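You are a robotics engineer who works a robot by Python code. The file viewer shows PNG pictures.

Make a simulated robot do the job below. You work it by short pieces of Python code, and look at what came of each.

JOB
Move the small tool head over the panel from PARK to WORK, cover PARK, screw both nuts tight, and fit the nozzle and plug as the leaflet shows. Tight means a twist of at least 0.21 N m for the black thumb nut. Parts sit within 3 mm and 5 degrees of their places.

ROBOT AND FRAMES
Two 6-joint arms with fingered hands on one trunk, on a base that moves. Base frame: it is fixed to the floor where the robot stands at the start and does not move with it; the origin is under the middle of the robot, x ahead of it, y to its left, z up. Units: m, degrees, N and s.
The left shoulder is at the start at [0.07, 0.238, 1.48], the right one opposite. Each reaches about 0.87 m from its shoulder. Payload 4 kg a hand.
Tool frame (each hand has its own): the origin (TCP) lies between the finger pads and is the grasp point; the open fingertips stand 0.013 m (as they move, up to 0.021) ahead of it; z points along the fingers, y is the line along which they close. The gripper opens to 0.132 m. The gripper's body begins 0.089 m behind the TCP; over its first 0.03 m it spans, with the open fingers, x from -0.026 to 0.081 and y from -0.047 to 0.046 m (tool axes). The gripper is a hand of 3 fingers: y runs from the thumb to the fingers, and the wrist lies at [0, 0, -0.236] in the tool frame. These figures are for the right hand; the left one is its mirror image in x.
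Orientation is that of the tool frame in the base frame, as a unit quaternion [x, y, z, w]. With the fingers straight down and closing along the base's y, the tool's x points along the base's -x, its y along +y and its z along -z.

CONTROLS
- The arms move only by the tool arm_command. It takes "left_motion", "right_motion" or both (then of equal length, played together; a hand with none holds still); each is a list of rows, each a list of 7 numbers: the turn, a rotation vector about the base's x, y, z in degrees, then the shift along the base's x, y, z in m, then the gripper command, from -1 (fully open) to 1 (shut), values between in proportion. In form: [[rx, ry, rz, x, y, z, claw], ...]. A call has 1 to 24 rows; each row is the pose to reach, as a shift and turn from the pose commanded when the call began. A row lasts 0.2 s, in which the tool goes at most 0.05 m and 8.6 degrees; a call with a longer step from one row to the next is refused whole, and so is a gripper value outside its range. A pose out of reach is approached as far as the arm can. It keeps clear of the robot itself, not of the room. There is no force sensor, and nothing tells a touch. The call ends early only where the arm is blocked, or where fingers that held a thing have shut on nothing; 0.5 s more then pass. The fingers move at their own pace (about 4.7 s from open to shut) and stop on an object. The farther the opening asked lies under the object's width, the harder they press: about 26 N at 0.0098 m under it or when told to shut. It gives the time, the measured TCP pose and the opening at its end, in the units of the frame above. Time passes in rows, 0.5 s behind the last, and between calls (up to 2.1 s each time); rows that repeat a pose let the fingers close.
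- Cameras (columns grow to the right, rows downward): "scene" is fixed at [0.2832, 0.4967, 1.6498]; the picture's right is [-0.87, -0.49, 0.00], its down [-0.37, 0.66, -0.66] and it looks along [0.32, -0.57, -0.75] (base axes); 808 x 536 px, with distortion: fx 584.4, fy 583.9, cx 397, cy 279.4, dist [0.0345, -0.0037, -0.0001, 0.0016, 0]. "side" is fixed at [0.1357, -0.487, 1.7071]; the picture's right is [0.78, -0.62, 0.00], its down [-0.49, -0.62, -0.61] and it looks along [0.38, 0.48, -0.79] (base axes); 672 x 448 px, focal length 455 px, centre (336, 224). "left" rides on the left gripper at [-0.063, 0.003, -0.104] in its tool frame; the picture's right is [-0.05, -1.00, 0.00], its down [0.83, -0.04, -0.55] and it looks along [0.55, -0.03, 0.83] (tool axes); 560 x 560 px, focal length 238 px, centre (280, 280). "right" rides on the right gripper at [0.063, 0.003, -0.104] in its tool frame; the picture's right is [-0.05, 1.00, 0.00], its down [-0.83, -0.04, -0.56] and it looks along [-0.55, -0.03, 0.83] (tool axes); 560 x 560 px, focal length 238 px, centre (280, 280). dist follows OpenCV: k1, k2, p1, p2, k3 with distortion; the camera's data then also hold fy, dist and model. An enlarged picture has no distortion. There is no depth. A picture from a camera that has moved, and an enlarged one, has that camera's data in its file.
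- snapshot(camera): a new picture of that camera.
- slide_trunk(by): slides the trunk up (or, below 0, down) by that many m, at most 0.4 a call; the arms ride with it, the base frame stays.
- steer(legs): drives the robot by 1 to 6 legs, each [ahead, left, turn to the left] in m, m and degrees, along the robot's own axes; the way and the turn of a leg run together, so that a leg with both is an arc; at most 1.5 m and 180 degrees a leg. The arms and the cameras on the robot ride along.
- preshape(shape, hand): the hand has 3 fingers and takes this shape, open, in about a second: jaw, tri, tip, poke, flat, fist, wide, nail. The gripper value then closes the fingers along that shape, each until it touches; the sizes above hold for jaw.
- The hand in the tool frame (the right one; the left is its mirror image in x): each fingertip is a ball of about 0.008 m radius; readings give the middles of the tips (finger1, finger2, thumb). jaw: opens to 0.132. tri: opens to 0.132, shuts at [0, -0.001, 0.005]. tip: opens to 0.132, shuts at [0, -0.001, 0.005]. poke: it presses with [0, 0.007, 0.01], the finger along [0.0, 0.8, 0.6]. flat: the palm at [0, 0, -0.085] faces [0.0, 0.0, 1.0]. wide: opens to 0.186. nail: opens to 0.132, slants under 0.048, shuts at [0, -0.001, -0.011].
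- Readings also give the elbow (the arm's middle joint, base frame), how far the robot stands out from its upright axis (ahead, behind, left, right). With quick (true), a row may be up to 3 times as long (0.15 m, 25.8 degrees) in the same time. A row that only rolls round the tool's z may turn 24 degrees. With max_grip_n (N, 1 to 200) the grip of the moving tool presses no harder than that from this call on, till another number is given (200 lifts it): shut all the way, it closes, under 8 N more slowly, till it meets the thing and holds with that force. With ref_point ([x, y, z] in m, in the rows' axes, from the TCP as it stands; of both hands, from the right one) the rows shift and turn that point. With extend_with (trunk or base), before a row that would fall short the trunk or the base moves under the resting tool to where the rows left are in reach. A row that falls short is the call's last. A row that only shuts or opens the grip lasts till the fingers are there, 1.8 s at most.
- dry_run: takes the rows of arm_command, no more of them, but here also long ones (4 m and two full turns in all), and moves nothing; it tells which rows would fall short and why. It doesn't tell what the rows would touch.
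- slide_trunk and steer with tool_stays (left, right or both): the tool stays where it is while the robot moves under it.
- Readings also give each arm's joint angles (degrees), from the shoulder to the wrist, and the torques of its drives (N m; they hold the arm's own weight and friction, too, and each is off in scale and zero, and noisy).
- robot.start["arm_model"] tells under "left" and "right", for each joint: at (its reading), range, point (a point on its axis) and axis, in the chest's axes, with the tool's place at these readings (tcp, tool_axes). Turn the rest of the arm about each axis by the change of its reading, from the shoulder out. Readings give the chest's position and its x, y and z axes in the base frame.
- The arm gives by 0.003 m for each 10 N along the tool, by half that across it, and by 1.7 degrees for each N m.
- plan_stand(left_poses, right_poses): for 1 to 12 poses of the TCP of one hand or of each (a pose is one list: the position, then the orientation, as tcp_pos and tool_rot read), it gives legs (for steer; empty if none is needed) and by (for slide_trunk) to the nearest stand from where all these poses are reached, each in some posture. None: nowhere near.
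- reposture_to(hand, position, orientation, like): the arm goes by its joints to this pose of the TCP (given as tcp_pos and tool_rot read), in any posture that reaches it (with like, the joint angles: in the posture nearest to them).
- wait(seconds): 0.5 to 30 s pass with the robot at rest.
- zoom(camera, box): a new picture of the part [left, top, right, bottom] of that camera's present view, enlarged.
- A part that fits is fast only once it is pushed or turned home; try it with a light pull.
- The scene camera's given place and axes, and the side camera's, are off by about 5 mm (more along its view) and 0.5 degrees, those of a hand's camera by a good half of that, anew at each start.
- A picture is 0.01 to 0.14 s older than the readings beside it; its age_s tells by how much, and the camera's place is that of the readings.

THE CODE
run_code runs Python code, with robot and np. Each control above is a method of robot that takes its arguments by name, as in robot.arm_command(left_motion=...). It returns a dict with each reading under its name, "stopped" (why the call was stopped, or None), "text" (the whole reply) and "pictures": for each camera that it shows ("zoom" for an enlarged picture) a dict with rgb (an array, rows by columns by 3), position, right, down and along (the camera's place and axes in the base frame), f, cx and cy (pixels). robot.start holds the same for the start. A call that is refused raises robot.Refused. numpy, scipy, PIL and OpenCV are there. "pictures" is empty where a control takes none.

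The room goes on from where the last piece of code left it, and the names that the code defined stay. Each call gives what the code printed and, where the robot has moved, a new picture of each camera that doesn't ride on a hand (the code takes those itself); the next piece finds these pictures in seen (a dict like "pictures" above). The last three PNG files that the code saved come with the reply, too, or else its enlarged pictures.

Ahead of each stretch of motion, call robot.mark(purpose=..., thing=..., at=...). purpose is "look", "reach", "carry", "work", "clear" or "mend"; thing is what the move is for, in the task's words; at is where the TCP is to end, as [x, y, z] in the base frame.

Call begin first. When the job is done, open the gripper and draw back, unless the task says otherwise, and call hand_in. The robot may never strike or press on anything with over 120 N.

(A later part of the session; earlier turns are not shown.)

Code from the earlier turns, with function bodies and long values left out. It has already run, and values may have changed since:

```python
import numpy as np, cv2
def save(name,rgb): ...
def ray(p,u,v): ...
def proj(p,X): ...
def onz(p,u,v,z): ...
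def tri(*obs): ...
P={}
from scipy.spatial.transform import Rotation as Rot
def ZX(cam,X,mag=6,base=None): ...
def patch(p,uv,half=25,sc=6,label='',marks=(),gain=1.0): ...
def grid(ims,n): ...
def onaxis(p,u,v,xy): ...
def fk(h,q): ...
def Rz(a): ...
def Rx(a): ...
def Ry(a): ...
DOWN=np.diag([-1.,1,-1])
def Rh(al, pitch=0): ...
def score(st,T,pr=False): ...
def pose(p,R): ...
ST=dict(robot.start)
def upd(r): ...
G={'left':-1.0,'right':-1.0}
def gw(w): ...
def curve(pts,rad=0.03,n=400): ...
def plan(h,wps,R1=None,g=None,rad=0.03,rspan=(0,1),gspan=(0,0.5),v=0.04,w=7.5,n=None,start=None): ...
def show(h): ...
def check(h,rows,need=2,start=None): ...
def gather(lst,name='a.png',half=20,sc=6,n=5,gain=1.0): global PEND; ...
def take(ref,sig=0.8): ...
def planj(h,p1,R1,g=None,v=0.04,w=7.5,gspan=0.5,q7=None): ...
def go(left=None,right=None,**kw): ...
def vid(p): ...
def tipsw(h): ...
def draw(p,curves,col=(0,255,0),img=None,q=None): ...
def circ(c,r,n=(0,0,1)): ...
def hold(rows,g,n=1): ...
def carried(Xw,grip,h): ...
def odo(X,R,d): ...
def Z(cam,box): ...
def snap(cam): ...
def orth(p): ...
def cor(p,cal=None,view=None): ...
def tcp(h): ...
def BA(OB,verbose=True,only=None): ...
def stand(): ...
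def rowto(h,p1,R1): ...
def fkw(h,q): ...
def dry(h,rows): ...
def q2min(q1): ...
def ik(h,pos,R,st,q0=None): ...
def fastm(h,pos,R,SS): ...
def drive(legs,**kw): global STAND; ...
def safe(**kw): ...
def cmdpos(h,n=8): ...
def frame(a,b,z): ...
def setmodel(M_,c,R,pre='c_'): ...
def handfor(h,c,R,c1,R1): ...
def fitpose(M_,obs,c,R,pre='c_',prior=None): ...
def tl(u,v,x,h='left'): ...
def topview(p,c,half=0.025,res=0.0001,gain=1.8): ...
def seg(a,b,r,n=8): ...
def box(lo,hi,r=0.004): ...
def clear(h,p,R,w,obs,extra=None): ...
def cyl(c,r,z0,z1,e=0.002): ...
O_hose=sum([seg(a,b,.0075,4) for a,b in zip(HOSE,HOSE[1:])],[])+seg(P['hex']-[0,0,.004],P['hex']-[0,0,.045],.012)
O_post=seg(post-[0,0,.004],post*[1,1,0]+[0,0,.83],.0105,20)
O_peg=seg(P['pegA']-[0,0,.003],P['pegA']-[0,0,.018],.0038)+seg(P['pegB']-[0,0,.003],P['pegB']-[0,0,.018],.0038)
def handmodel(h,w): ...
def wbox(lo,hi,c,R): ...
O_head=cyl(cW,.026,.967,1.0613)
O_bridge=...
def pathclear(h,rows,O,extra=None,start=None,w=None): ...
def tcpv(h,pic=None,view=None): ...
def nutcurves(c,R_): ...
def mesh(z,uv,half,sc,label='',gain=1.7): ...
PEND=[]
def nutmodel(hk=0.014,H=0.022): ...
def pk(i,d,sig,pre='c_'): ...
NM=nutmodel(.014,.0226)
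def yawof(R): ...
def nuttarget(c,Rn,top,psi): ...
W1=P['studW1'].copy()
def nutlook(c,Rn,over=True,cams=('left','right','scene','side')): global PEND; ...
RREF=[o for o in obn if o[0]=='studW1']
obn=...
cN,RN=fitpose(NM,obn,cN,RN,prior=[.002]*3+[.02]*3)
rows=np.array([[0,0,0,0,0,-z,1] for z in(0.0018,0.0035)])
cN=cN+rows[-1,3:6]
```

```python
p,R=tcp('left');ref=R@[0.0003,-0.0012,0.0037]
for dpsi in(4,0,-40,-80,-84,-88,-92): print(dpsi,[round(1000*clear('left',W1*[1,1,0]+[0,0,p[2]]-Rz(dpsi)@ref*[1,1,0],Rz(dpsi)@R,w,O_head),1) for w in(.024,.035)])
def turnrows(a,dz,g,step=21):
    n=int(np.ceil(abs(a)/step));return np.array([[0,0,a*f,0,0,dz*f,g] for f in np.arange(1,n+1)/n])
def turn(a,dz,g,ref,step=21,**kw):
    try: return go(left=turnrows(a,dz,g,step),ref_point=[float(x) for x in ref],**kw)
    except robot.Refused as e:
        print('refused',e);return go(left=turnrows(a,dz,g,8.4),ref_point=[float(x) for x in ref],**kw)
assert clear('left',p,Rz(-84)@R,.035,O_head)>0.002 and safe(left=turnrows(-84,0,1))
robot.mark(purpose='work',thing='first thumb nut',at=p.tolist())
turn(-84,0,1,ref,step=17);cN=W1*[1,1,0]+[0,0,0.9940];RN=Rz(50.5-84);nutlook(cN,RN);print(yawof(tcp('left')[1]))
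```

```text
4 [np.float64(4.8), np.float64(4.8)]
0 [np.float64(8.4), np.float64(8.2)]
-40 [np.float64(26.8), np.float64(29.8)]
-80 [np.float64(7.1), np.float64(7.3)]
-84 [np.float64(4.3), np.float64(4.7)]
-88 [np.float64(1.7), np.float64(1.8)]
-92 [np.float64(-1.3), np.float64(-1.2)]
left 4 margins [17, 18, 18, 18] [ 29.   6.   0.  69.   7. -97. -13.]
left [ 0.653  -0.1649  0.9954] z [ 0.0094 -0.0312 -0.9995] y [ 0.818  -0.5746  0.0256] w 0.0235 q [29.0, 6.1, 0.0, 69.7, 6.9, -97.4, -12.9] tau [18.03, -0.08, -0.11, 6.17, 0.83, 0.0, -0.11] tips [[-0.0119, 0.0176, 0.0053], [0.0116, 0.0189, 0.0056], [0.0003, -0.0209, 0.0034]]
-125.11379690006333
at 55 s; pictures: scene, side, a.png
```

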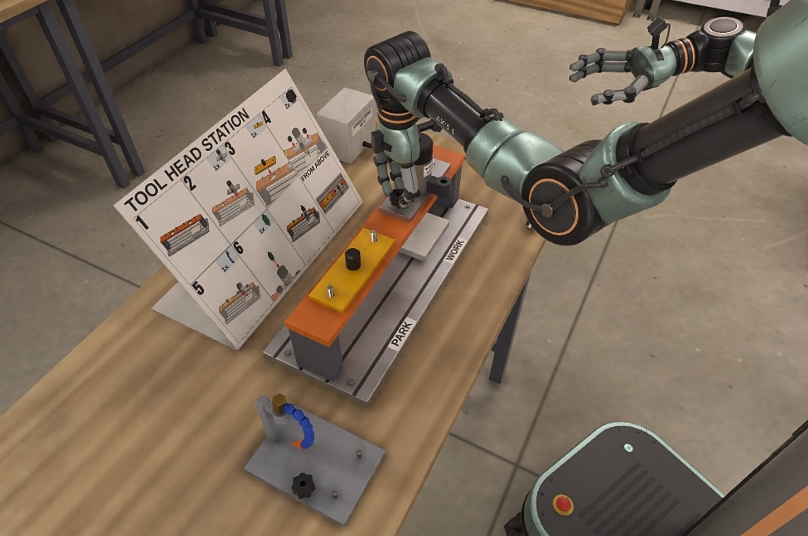

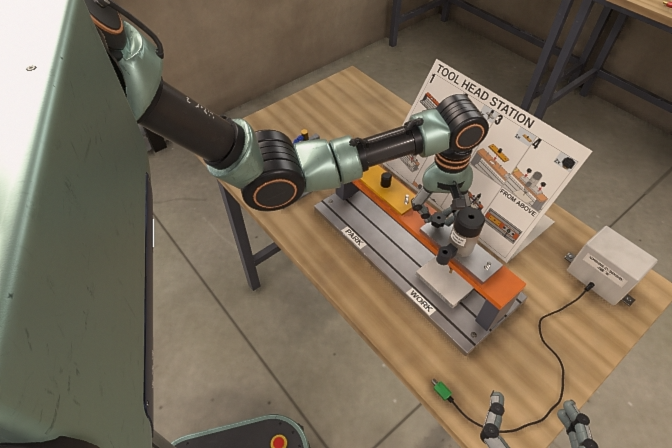

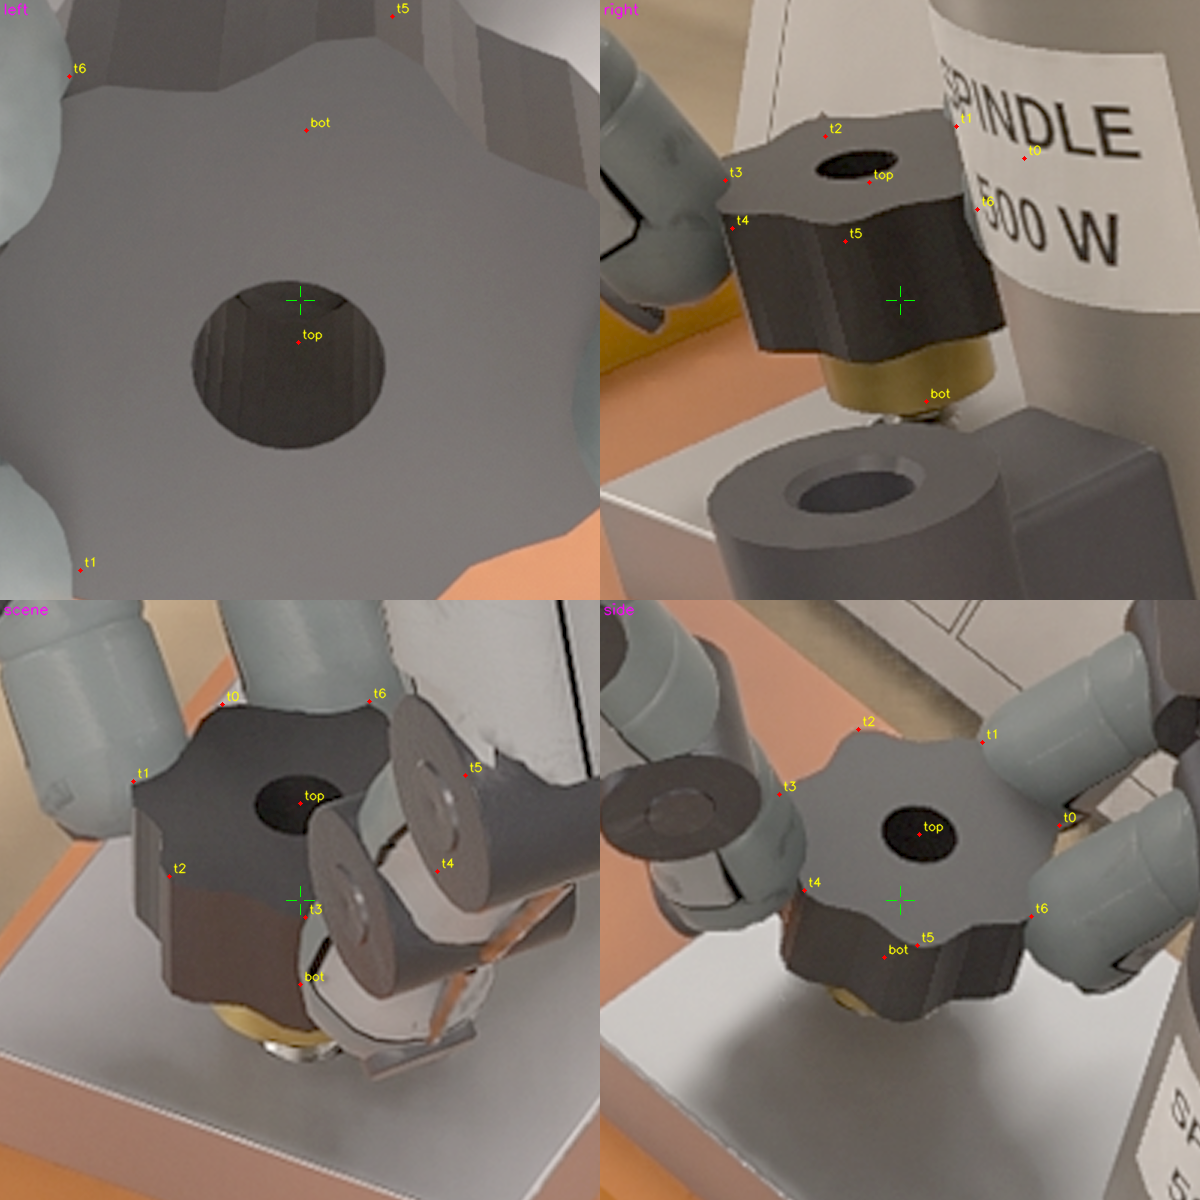

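```python
def gapimg(W):
    z=ZX('right',W-[0,0,0.012],6);return patch(z,proj(cor(z),W-[0,0,0.012])[0],70,4,gain=1.7)
GI=[gapimg(W1)]
def cycle(psi0,a,dz0=0,dz=-0.0003,dxy=(0,0),wo=0.038,level=False,quiet=False,step=21,**kw):
    p,R=tcp('left');ref=R@[0.0003,-0.0008,0.0037]
    rv=np.degrees(Rot.from_matrix(Rz(psi0)@DOWN@R.T).as_rotvec()) if level else np.array([0,0,psi0-PSI[0]])
    n=int(np.ceil(np.linalg.norm(rv)/22));rows=[[0,0,0,0,0,0,gw(wo)]]
    rows+=[[*(rv*f),dxy[0]*f,dxy[1]*f,dz0*f,gw(wo)] for f in np.arange(1,n+1)/n];rows.append(rows[-1][:6]+[1])
    n=int(np.ceil(abs(a)/step));B=Rot.from_rotvec(np.radians(rv)).as_matrix()
    rows+=[[*np.degrees(Rot.from_matrix(Rz(a*f)@B).as_rotvec()),dxy[0],dxy[1],dz0+dz*f,1] for f in np.arange(1,n+1)/n]
    r=go(left=np.array(rows),ref_point=[float(x) for x in ref],quiet=quiet,**kw);PSI[0]=psi0+a;return r
PSI=[-125.]
robot.mark(purpose='work',thing='first thumb nut',at=(W1*[1,1,0]+[0,0,0.9912]).tolist())
cycle(-40,-84,dz0=-0.0035,level=True);print(ST['clock'])
GI.append(gapimg(W1));save('b.png',np.hstack(GI));RN=Rz(50.5-168);nutlook(cN,RN)
```

```text
left [ 0.6536 -0.1654  0.9908] z [ 0.0018  0.0009 -1.    ] y [ 0.8283 -0.5603  0.0009] w 0.0224 q [29.9, 5.2, 0.0, 67.4, 4.6, -97.2, -12.0] tau [20.69, -0.67, -0.07, 6.58, 0.96, 0.22, -0.07] tips [[-0.0116, 0.0194, 0.0053], [0.0116, 0.0189, 0.0056], [0.0003, -0.0209, 0.0034]]
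59.7
at 60 s; pictures: scene, side, b.png, a.png
```

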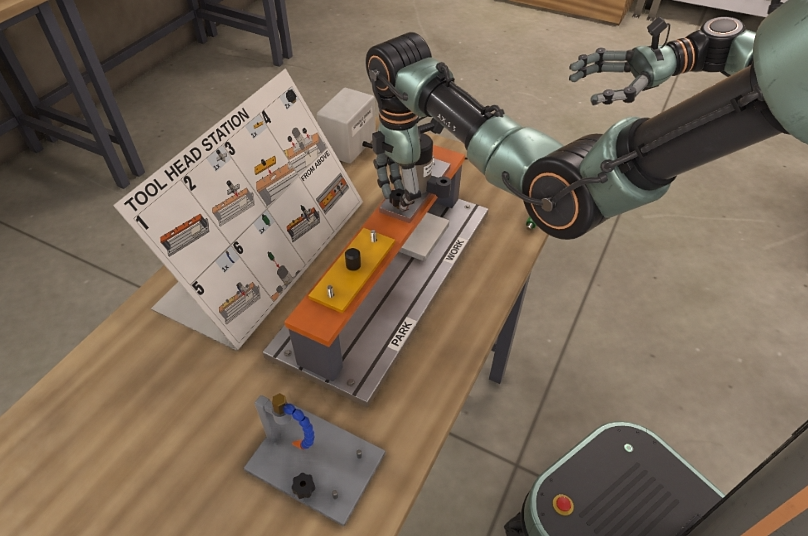

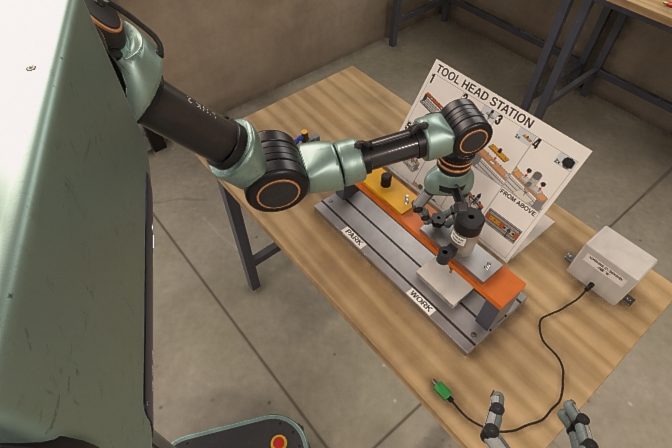

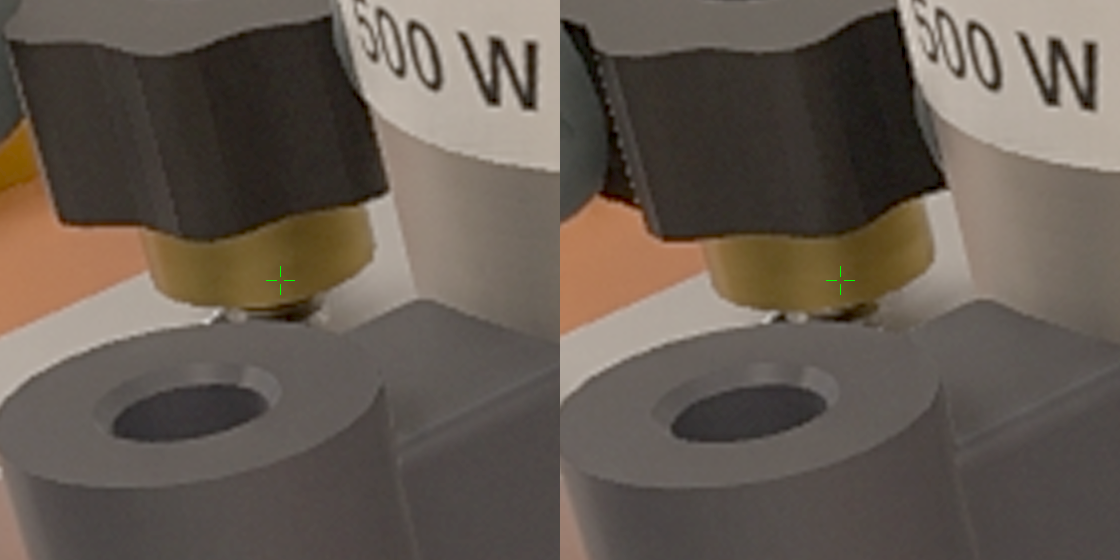

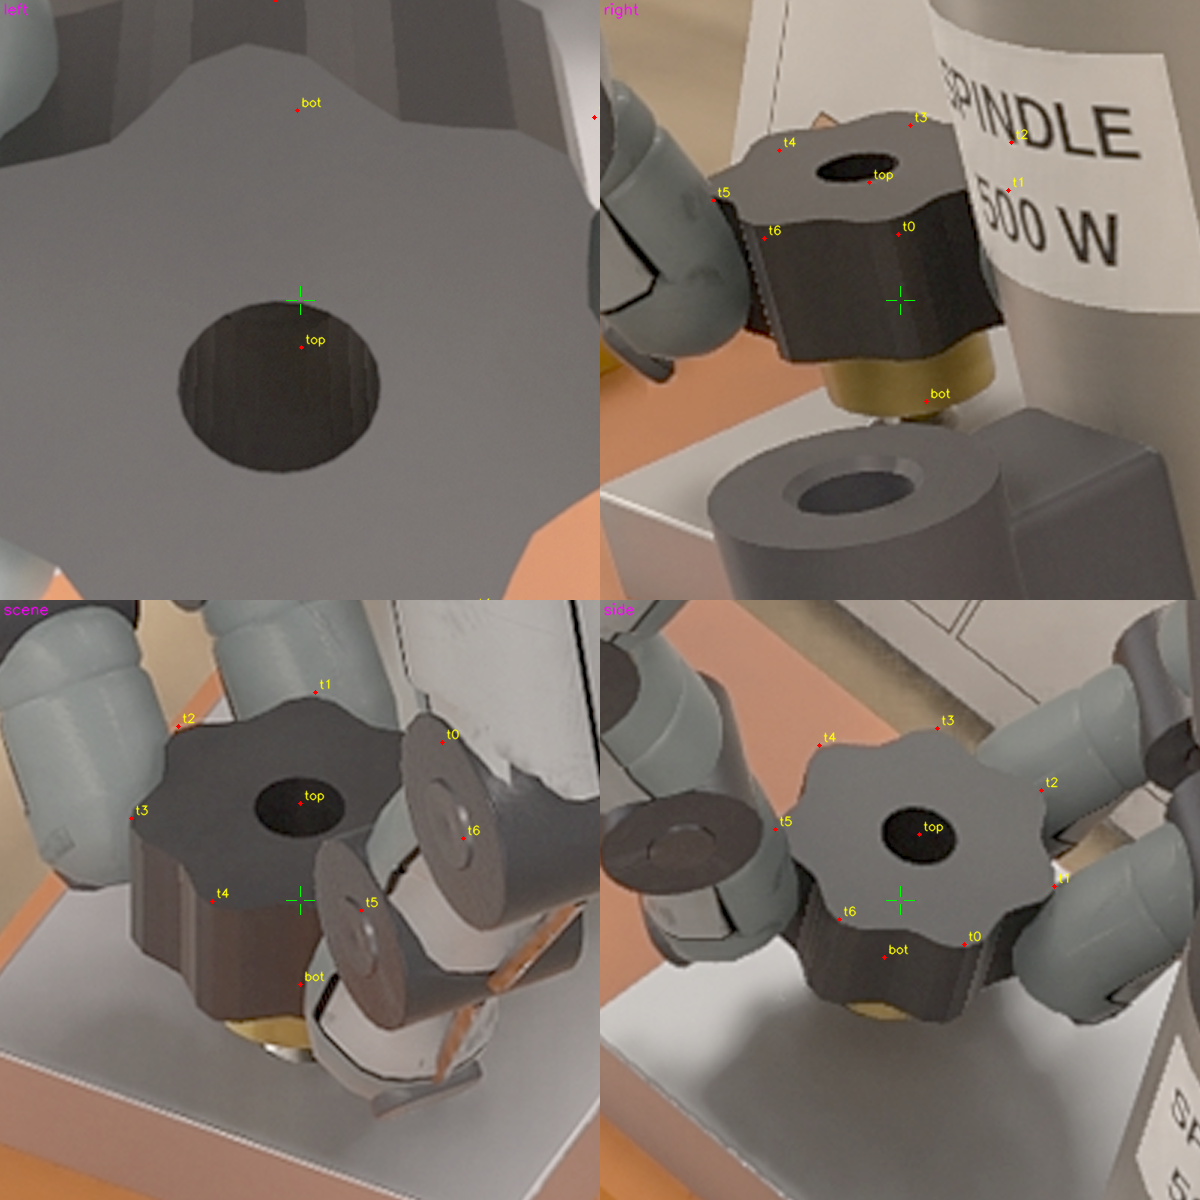

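```python
from scipy import ndimage as ndi
def holepx(cam,c):
    z=ZX(cam,c,6);q=cor(z);uv=proj(q,c)[0];g=ndi.gaussian_filter(z['rgb'].astype(float).mean(2),0.8)
    ring=proj(q,circ(c,0.008));bg=np.median(ndi.map_coordinates(g,ring[:,::-1].T,order=1))
    rad=0.003*z['f']/np.linalg.norm(c-q['position']);yy,xx=np.indices(g.shape);near=np.hypot(xx-uv[0],yy-uv[1])<rad
    lo=np.percentile(g[near],10);lab,n=ndi.label(g<(lo+bg)/2);k=np.bincount(lab[near&(lab>0)]).argmax();m=ndi.binary_fill_holes(lab==k)
    return z,xx[m].mean(),yy[m].mean(),int(m.sum())
def nutz(W,zg,cams=('side','scene')):
    o=[]
    for cam in cams:
        z,u,v,n=holepx(cam,W*[1,1,0]+[0,0,zg]);zz,e=onaxis(z,u,v,W);o.append((float(zz),e,n))
    return o
print(nutz(W1,0.9937));zg=0.9937
robot.mark(purpose='work',thing='first thumb nut',at=(W1*[1,1,0]+[0,0,0.989]).tolist())
for i in range(6):
    r=cycle(-39,-85,dxy=(-0.0005,-0.0008) if i==0 else (0,0),quiet=True,step=22);o=nutz(W1,zg);zg=o[0][0] if abs(o[0][0]-zg)<0.001 else zg
    print(i,o,tcp('left')[0],round(yawof(tcp('left')[1]),1),ST['left_gripper_width'],ST['left_joint torques']);GI.append(gapimg(W1))
    if r['stopped'] or abs(ST['left_joint torques'][6])>0.2: break
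save('b.png',np.hstack([GI[0],GI[-1]]));cN[2]=zg;nutlook(cN,RN,False)
```

```text
[(0.9936, 0.0001, 377), (0.9935, 0.0001, 479)]
0 [(0.9934, 0.0001, 374), (0.9932, 0.0001, 484)] [ 0.6523 -0.1649  0.9899] -124.1 0.0224 [22.89, -0.96, -0.17, 7.34, 0.89, 0.22, -0.08]
1 [(0.993, 0.0001, 378), (0.9929, 0.0001, 479)] [ 0.6522 -0.1649  0.9883] -124.2 0.0217 [22.44, -1.13, -0.04, 6.76, 1.38, 0.02, -0.08]
2 [(0.9929, 0.0001, 369), (0.9926, 0.0001, 486)] [ 0.6527 -0.1651  0.989 ] -124.1 0.0248 [21.38, -1.72, -0.07, 6.48, 1.39, -0.3, -0.1]
3 [(0.9925, 0.0001, 379), (0.9923, 0.0001, 478)] [ 0.6517 -0.1656  0.9887] -123.9 0.0229 [22.52, -0.43, -0.08, 6.68, 0.9, 0.58, -0.12]
4 [(0.9922, 0.0, 379), (0.992, 0.0001, 482)] [ 0.6526 -0.1651  0.9879] -123.9 0.0243 [21.1, -1.66, -0.05, 6.27, 1.29, -0.04, -0.11]
5 [(0.9919, 0.0, 374), (0.9917, 0.0001, 478)] [ 0.6522 -0.1649  0.9879] -124.2 0.0235 [21.37, -1.19, -0.05, 6.31, 0.89, 0.25, -0.13]
at 87 s; pictures: scene, side, b.png, a.png
```

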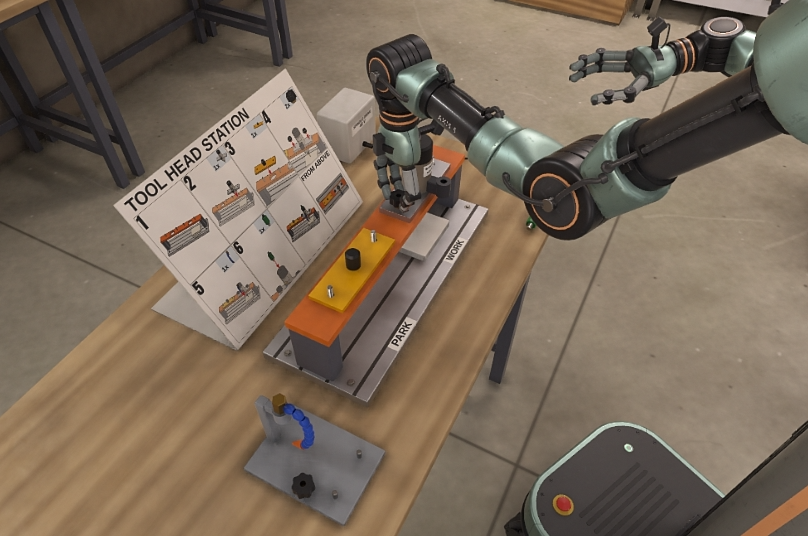

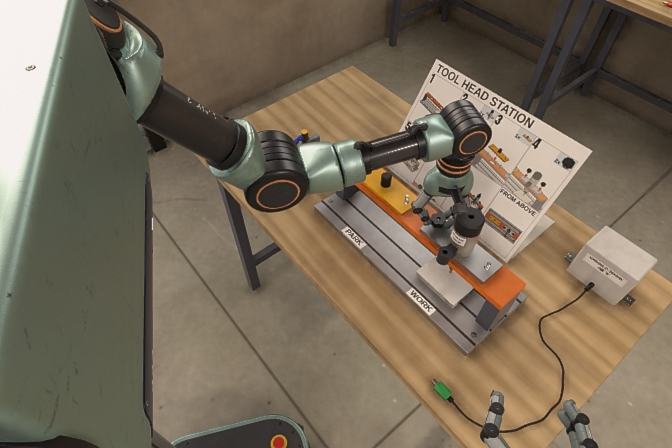

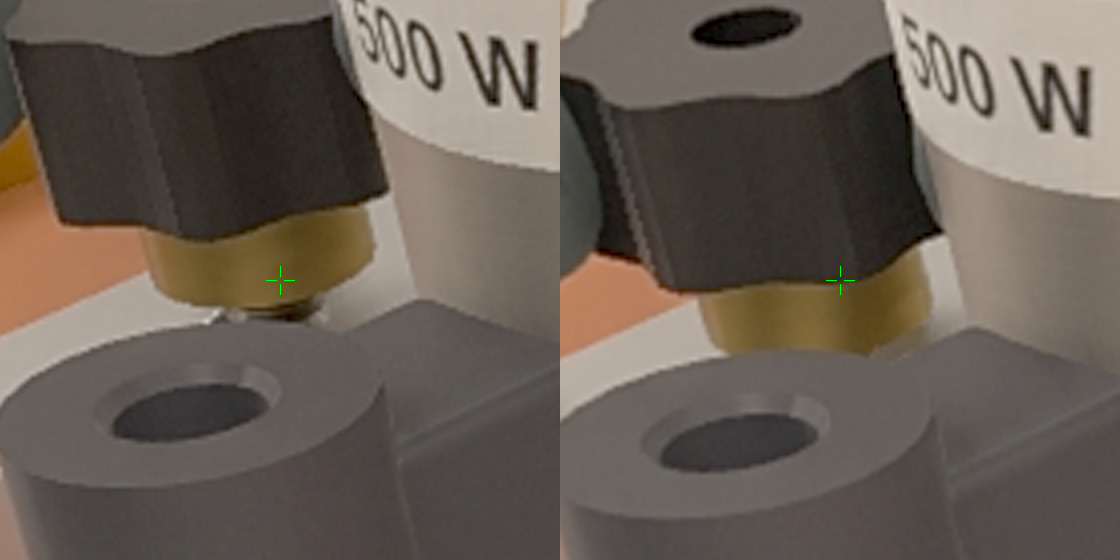

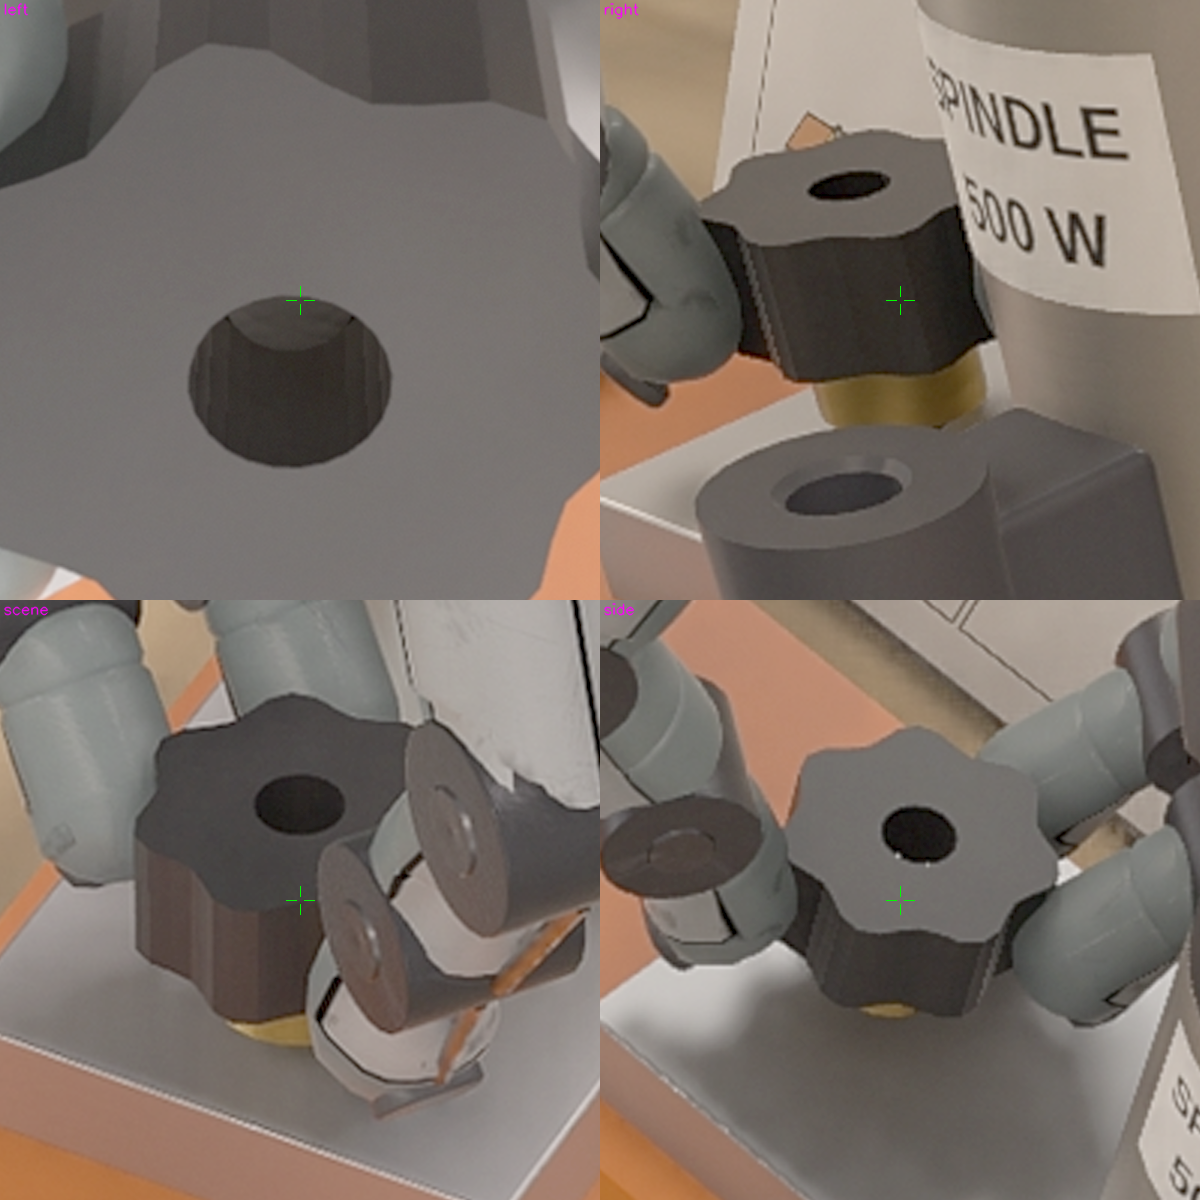

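```python
def phase(W,zg,cam='side'):
    z,u,v,n=holepx(cam,W*[1,1,0]+[0,0,zg]);q=cor(z);c=onz(q,u,v,zg);g=z['rgb'].astype(float)
    a=np.linspace(0,2*np.pi,420,endpoint=False);U=np.stack([np.cos(a),np.sin(a),0*a],1)
    sm=lambda r:np.stack([ndi.map_coordinates(g[...,k],proj(q,c+r*U)[:,::-1].T,order=1) for k in range(3)],1)
    top=sm(0.0115);s=np.mean([np.exp(-(np.linalg.norm(sm(r)-top,axis=1)/12)**2) for r in(.0143,.0148,.0153)],0)
    F=(s*np.exp(7j*a)).mean();return round(float(np.degrees(np.angle(F))/7%(360/7)),1),round(float(abs(F)),2)
ph=phase(W1,zg);print(ph,phase(W1,zg,'scene'))
robot.mark(purpose='work',thing='first thumb nut',at=(W1*[1,1,0]+[0,0,0.987]).tolist())
for i in range(7):
    r=cycle(-39,-85,dxy=(0,-0.001) if i==0 else (0,0),quiet=True,step=22);o=nutz(W1,zg);dz=o[1][0]-zg;zg=o[1][0]
    p2=phase(W1,zg);lag=(p2[0]-ph[0]+85+25.7)%51.43-25.7;ph=p2
    print(i,o,ph,'lag',round(lag,1),tcp('left')[0],round(yawof(tcp('left')[1]),1),ST['left_gripper_width'],ST['left_joint torques'])
    if r['stopped'] or abs(ST['left_joint torques'][6])>0.2 or abs(lag)>8 or dz>-0.00012: break
cN[2]=zg;nutlook(cN,RN,False)
```

```text
(44.8, 0.26) (45.8, 0.14)
0 [(0.9917, 0.0001, 378), (0.9915, 0.0001, 481)] (9.6, 0.26) lag -1.6 [ 0.6517 -0.1651  0.9862] -123.9 0.0243 [22.24, -1.12, -0.09, 7.86, 1.5, 0.58, -0.13]
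1 [(0.9913, 0.0, 375), (0.9911, 0.0001, 477)] (31.5, 0.24) lag 4.0 [ 0.6527 -0.1647  0.9862] -124.1 0.0259 [20.15, -1.66, -0.09, 6.74, 1.25, 0.12, -0.03]
2 [(0.9911, 0.0, 377), (0.9908, 0.0001, 477)] (50.2, 0.26) lag 0.8 [ 0.6519 -0.1663  0.9867] -124.1 0.026 [23.8, -1.15, 0.01, 8.05, 1.44, 0.67, -0.12]
3 [(0.9908, 0.0001, 372), (0.9905, 0.0001, 482)] (16.8, 0.26) lag 0.2 [ 0.6516 -0.1667  0.9868] -123.8 0.0241 [22.69, -1.3, 0.0, 6.86, 1.1, 0.13, -0.12]
4 [(0.9905, 0.0, 372), (0.9903, 0.0001, 481)] (34.7, 0.26) lag 0.0 [ 0.6521 -0.1645  0.9859] -124.2 0.0226 [22.92, -1.62, -0.05, 7.01, 1.68, 0.42, -0.14]
5 [(0.9902, 0.0, 372), (0.99, 0.0001, 481)] (50.9, 0.26) lag -1.7 [ 0.6511 -0.1659  0.9859] -124.1 0.024 [22.69, -1.23, -0.05, 7.69, 1.36, 0.68, -0.08]
6 [(0.9898, 0.0, 377), (0.9896, 0.0001, 470)] (17.5, 0.25) lag 0.2 [ 0.6526 -0.1659  0.986 ] -123.9 0.0244 [23.87, -0.45, -0.09, 7.82, 0.94, 0.52, -0.09]
at 118 s; pictures: scene, side, a.png
```

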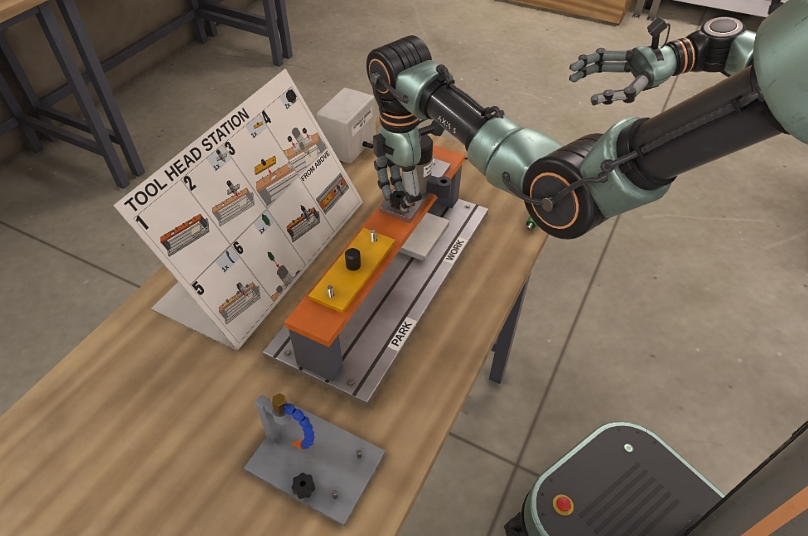

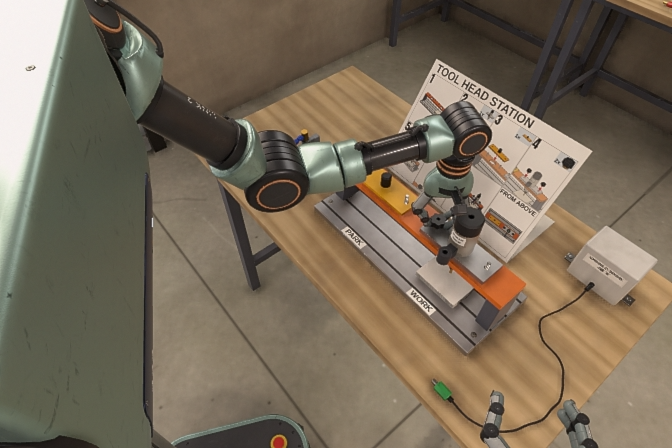

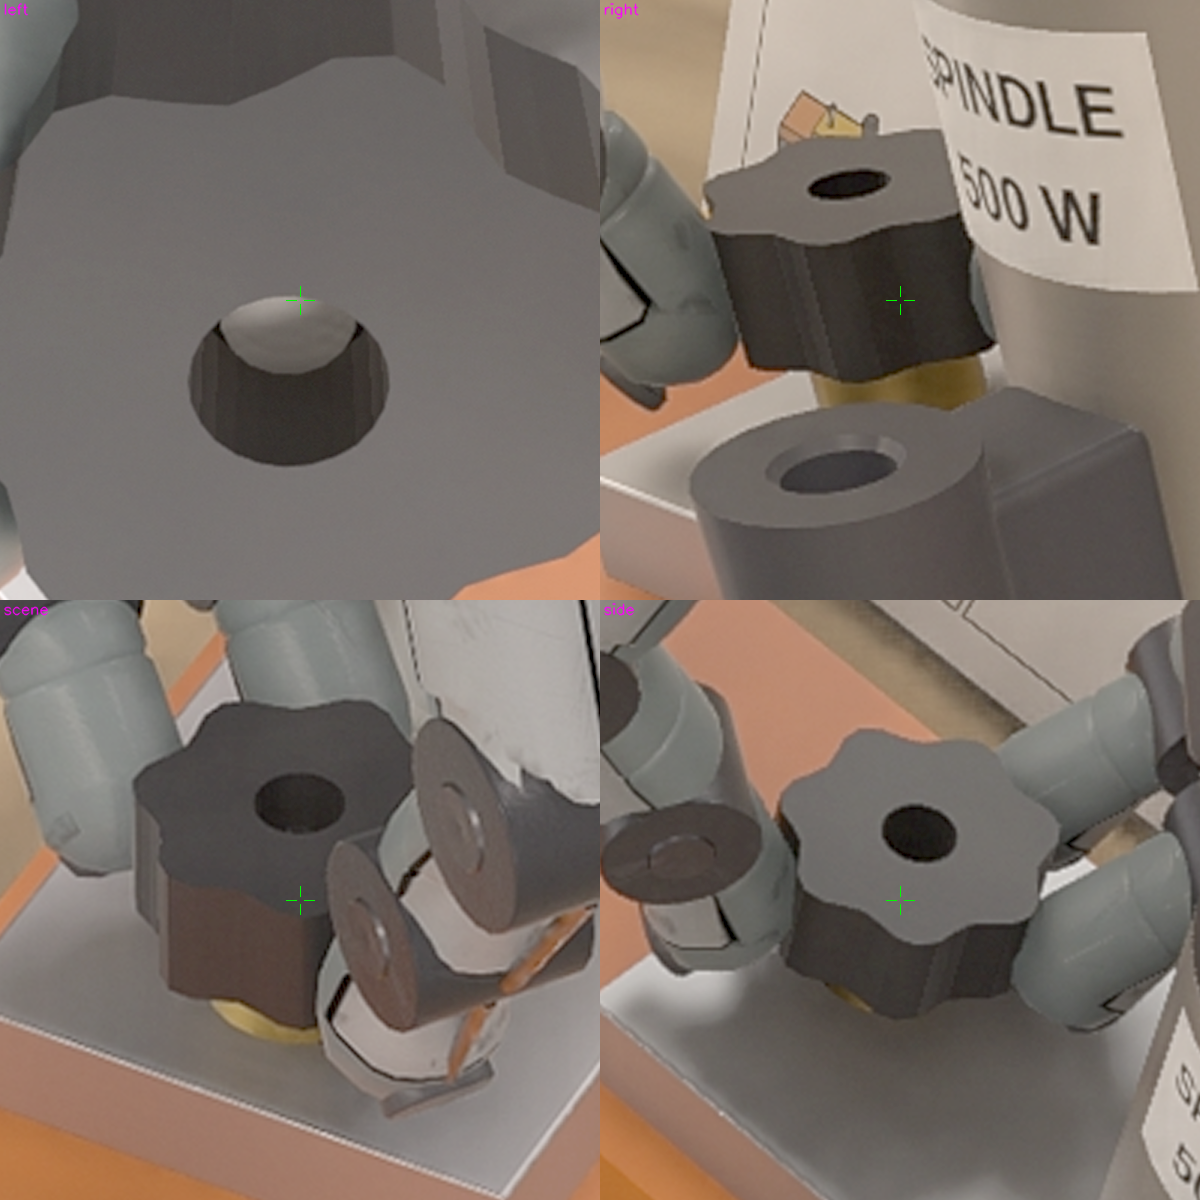

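```python
def status(W,a):
    global zg,ph
    o=nutz(W,zg);zg=o[1][0] if abs(o[1][0]-zg)<0.001 else zg;p2=phase(W,zg);lag=(p2[0]-ph[0]-a+25.7)%51.43-25.7;ph=p2
    print(o,ph,'lag',round(lag,1),tcp('left')[0],round(yawof(tcp('left')[1]),1),PSI,ST['left_gripper_width'],ST['left_joint torques']);return lag,-ST['left_joint torques'][6]
def more(a,step=11,**kw):
    r=turn(a,0,1,tcp('left')[1]@[0.0003,-0.0008,0.0037],step=step,quiet=True,**kw);PSI[0]+=a;return r
robot.mark(purpose='work',thing='first thumb nut',at=(W1*[1,1,0]+[0,0,0.986]).tolist())
for i in range(6):
    if PSI[0]<-100: cycle(-39,-42.5,dz=0,quiet=True,step=15)
    else: more(-42.5,15)
    lag,tq=status(W1,-42.5)
    if tq>0.2 or abs(lag)>6: break
cN[2]=zg;nutlook(cN,RN,False)
```

```text
[(0.9897, 0.0001, 379), (0.9895, 0.0001, 479)] (30.2, 0.09) lag 3.8 [ 0.6507 -0.1674  0.9853] -81.8 [-81.5] 0.0244 [22.76, 0.05, -0.07, 7.34, 0.72, 0.46, -0.12]
[(0.9896, 0.0, 375), (0.9894, 0.0002, 476)] (38.8, 0.26) lag -0.3 [ 0.6513 -0.1663  0.9857] -123.9 [-124.0] 0.0244 [23.4, -1.69, -0.02, 7.31, 1.26, 0.4, -0.09]
[(0.9895, 0.0002, 388), (0.9892, 0.0001, 473)] (48.5, 0.11) lag 0.8 [ 0.6515 -0.1662  0.9862] -81.6 [-81.5] 0.024 [22.12, -0.93, -0.02, 6.6, 0.76, 0.57, -0.12]
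[(0.9892, 0.0001, 376), (0.9891, 0.0002, 474)] (6.2, 0.26) lag 0.2 [ 0.6528 -0.1665  0.9851] -124.1 [-124.0] 0.0231 [21.21, -1.45, -0.08, 7.09, 1.6, 0.64, -0.07]
[(0.9892, 0.0001, 377), (0.989, 0.0001, 475)] (17.0, 0.13) lag 1.9 [ 0.6511 -0.1687  0.9853] -81.5 [-81.5] 0.0237 [21.31, -0.14, -0.03, 7.28, 0.86, 0.67, -0.17]
[(0.9891, 0.0001, 371), (0.9888, 0.0002, 473)] (33.0, 0.26) lag 7.1 [ 0.6524 -0.1653  0.9854] -123.5 [-124.0] 0.0232 [22.6, -1.25, -0.07, 7.87, 1.44, 0.54, -0.57]
at 134 s; pictures: scene, side, a.png
```

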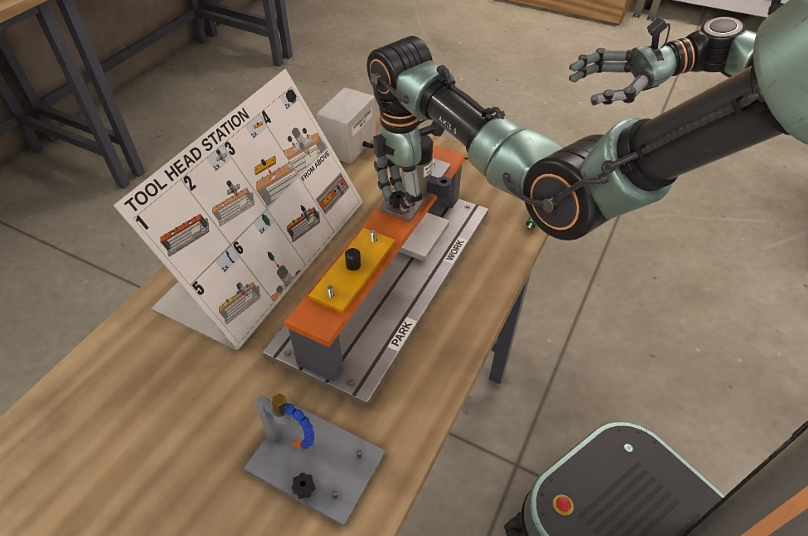

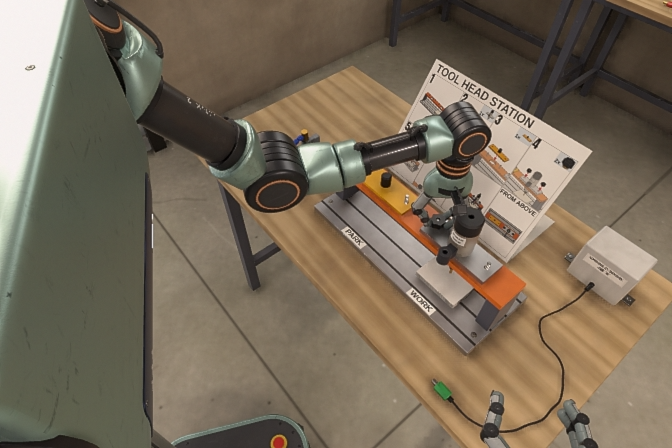

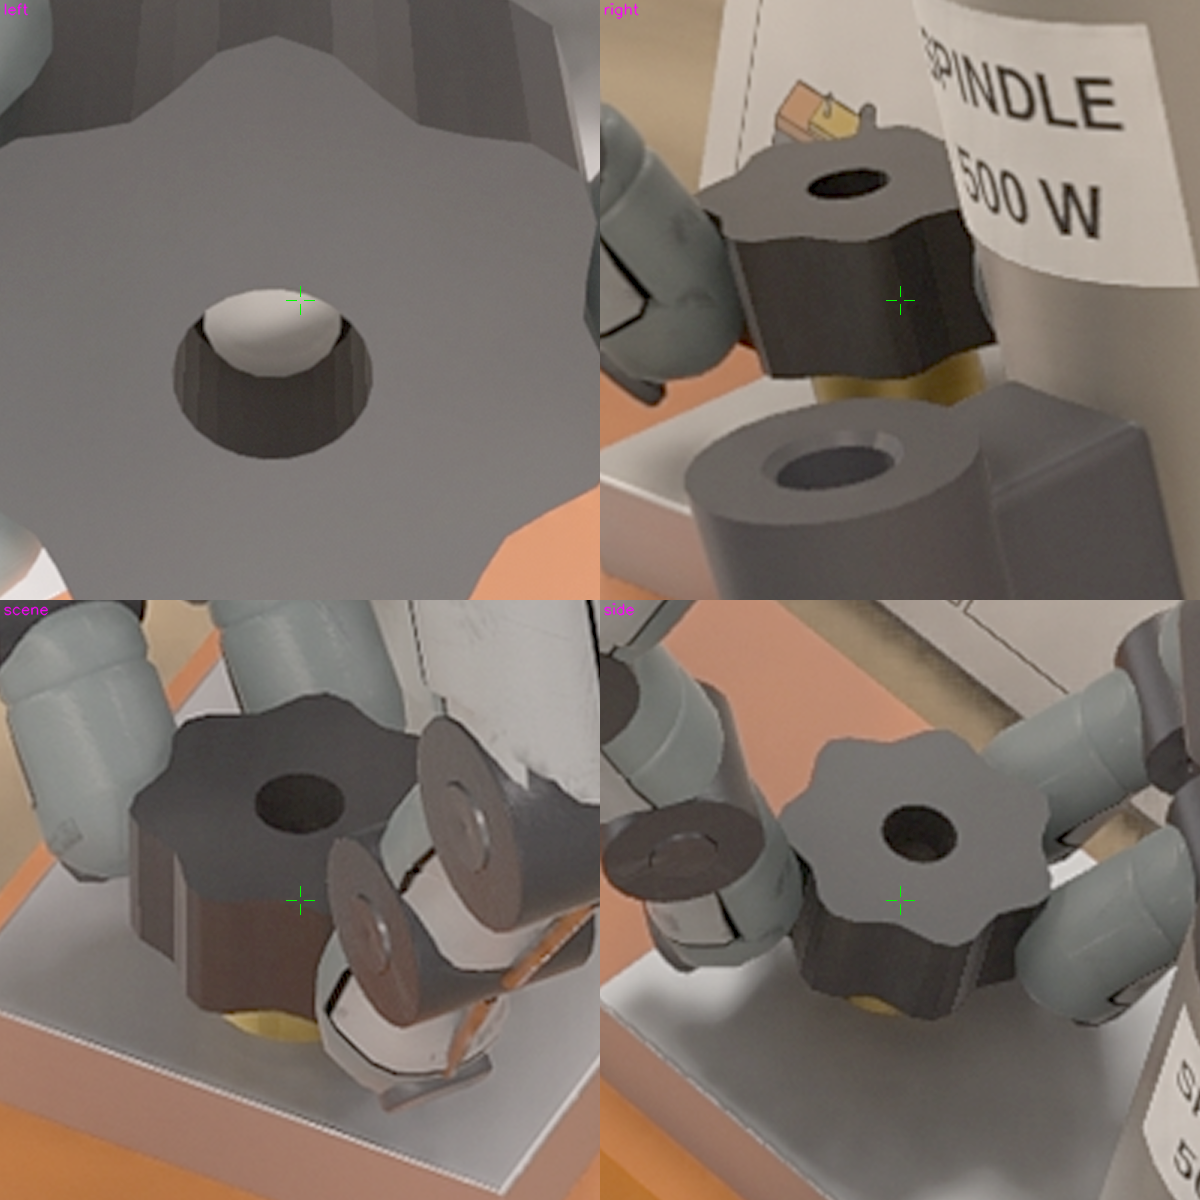

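```python
NUT1=(zg,ph)
O_nut1=cyl(W1,.016,.967,.989)
RA=Rz(-93)@DOWN;Ag=P['nutA']+[0,0,-0.0045]+0.0005*RA[:,1]-0.0005*RA[:,0]
for psi in(-85,-89,-93,-97,-101):
    R_=Rz(psi)@DOWN;print(psi,[float(round(min(clear('left',Ag+[0,0,dz],R_,.038,O) for dz in np.arange(0,.04,.005))*1000,1)) for O in(O_hose+O_post,O_peg)])
p,R=tcp('left');G0=G['left'];G['left']=gw(0.038)
rows=plan('left',[p+[0,0.004,0.036],[0.61,0.0,1.02],[0.548,0.19,1.0],Ag+[-0.012,0.018,0.125],Ag+[-0.001,0.003,0.026]],RA,None,rad=[0.015,0.08,0.04,0.04],v=0.042,rspan=(0.02,0.4));G['left']=G0
rows=np.vstack([[0,0,0,0,0,0,gw(0.038)],rows]);print(safe(left=rows));pathclear('left',rows,O_hose+O_post+O_peg+O_bridge+O_head+O_nut1);print(rows[:,3:6]+p)
```

```text
-85 [0.9, 7.1]
-89 [3.1, 8.1]
-93 [5.1, 9.3]
-97 [1.7, 10.8]
-101 [-1.3, 12.4]
left 17 margins [17, 15, 11, 10, 10, 12, 15, 20, 26, 35, 44, 35, 31, 34, 46, 52, 51] [ -6.  50.   0.  53.  59. -62. -10.]
True
clear mm [3, 9, 19, 30, 23, 13, 16, 30, 39, 41, 46, 20, 11, 21, 20, 11, 8]
[[ 0.6524 -0.1653  0.9854]
 [ 0.6524 -0.1631  1.0052]
 [ 0.6451 -0.1337  1.0212]
 [ 0.635  -0.0952  1.0208]
 [ 0.6248 -0.0568  1.0204]
 [ 0.6141 -0.0185  1.0191]
 [ 0.6029  0.0197  1.0169]
 [ 0.5911  0.0576  1.0138]
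 [ 0.5789  0.0952  1.01  ]
 [ 0.5666  0.1329  1.006 ]
 [ 0.5549  0.1707  1.0017]
 [ 0.5476  0.2091  0.9949]
 [ 0.5447  0.2477  0.9857]
 [ 0.5432  0.2836  0.97  ]
 [ 0.5462  0.2922  0.9328]
 [ 0.5506  0.2863  0.8937]
 [ 0.5527  0.2833  0.8741]]
at 134 s; pictures: scene, side
```

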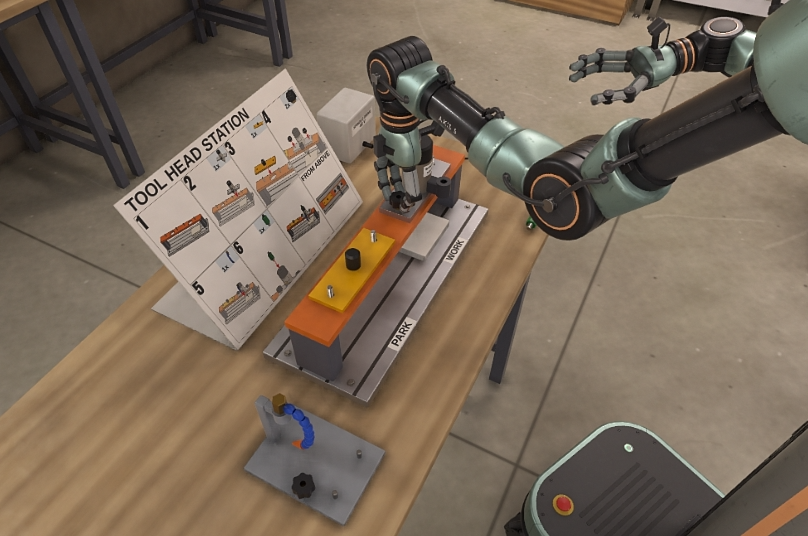

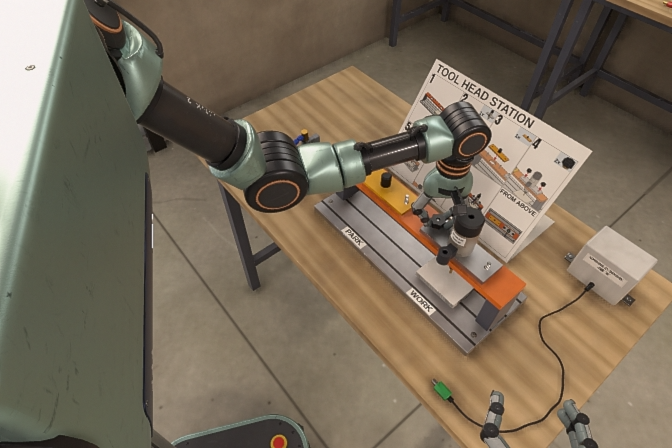

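```python
def ease(rows,a=False,b=True):
    if b: rows=np.vstack([rows[:-1],0.25*rows[-2]+0.75*rows[-1],rows[-1]])
    if a:
        f=rows[0].copy();f[:6]*=0.35;rows=np.vstack([f,rows])
    return rows
RA=Rz(-92)@DOWN;G0=G['left'];G['left']=gw(0.038)
rows=ease(plan('left',[p+[0,0.004,0.036],[0.605,0.0,1.022],[0.538,0.19,1.005],Ag+[-0.016,0.02,0.125],Ag+[-0.001,0.003,0.026]],RA,None,rad=[0.015,0.08,0.04,0.04],v=0.042,rspan=(0.02,0.4)));G['left']=G0
assert safe(left=rows) and pathclear('left',rows,O_hose+O_post+O_peg+O_bridge+O_head+O_nut1)>6
robot.mark(purpose='clear',thing='first thumb nut',at=p.tolist());go(left=np.array([[0,0,0,0,0,0,gw(0.038)]]),quiet=True);status(W1,0)
robot.mark(purpose='reach',thing='second thumb nut',at=Ag.tolist());go(left=rows);print(Ag+[-0.001,0.003,0.026],nutz(W1,zg),phase(W1,zg))
save('b.png',snap('left')['rgb'])
gather([('left',k) for k in ['nutA','pegA','pegB']]+[('scene','nutA')],half=100,sc=2,n=4,gain=1.4)
```

```text
left 17 margins [15, 11, 10, 10, 11, 15, 20, 27, 37, 38, 23, 14, -3, -24, -38, -43, -45] [-111.  130.    0.   53. -144.  -28.  -58.]
every row is in reach
left fingertips at the last pose, as now bent (base frame): [[0.571, 0.267, 0.87], [0.572, 0.291, 0.87], [0.532, 0.281, 0.871]]
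Traceback (most recent call last):
  File "code72", line 8, in <module>
    assert safe(left=rows) and pathclear('left',rows,O_hose+O_post+O_peg+O_bridge+O_head+O_nut1)>6
           ^^^^^^^^^^^^^^^^^^^^^^^^^^^^^^^^^^^^^^^^^^^^^^^^^^^^^^^^^^^^^^^^^^^^^^^^^^^^^^^^^^^^^^^
AssertionError
at 134 s; pictures: scene, side
```

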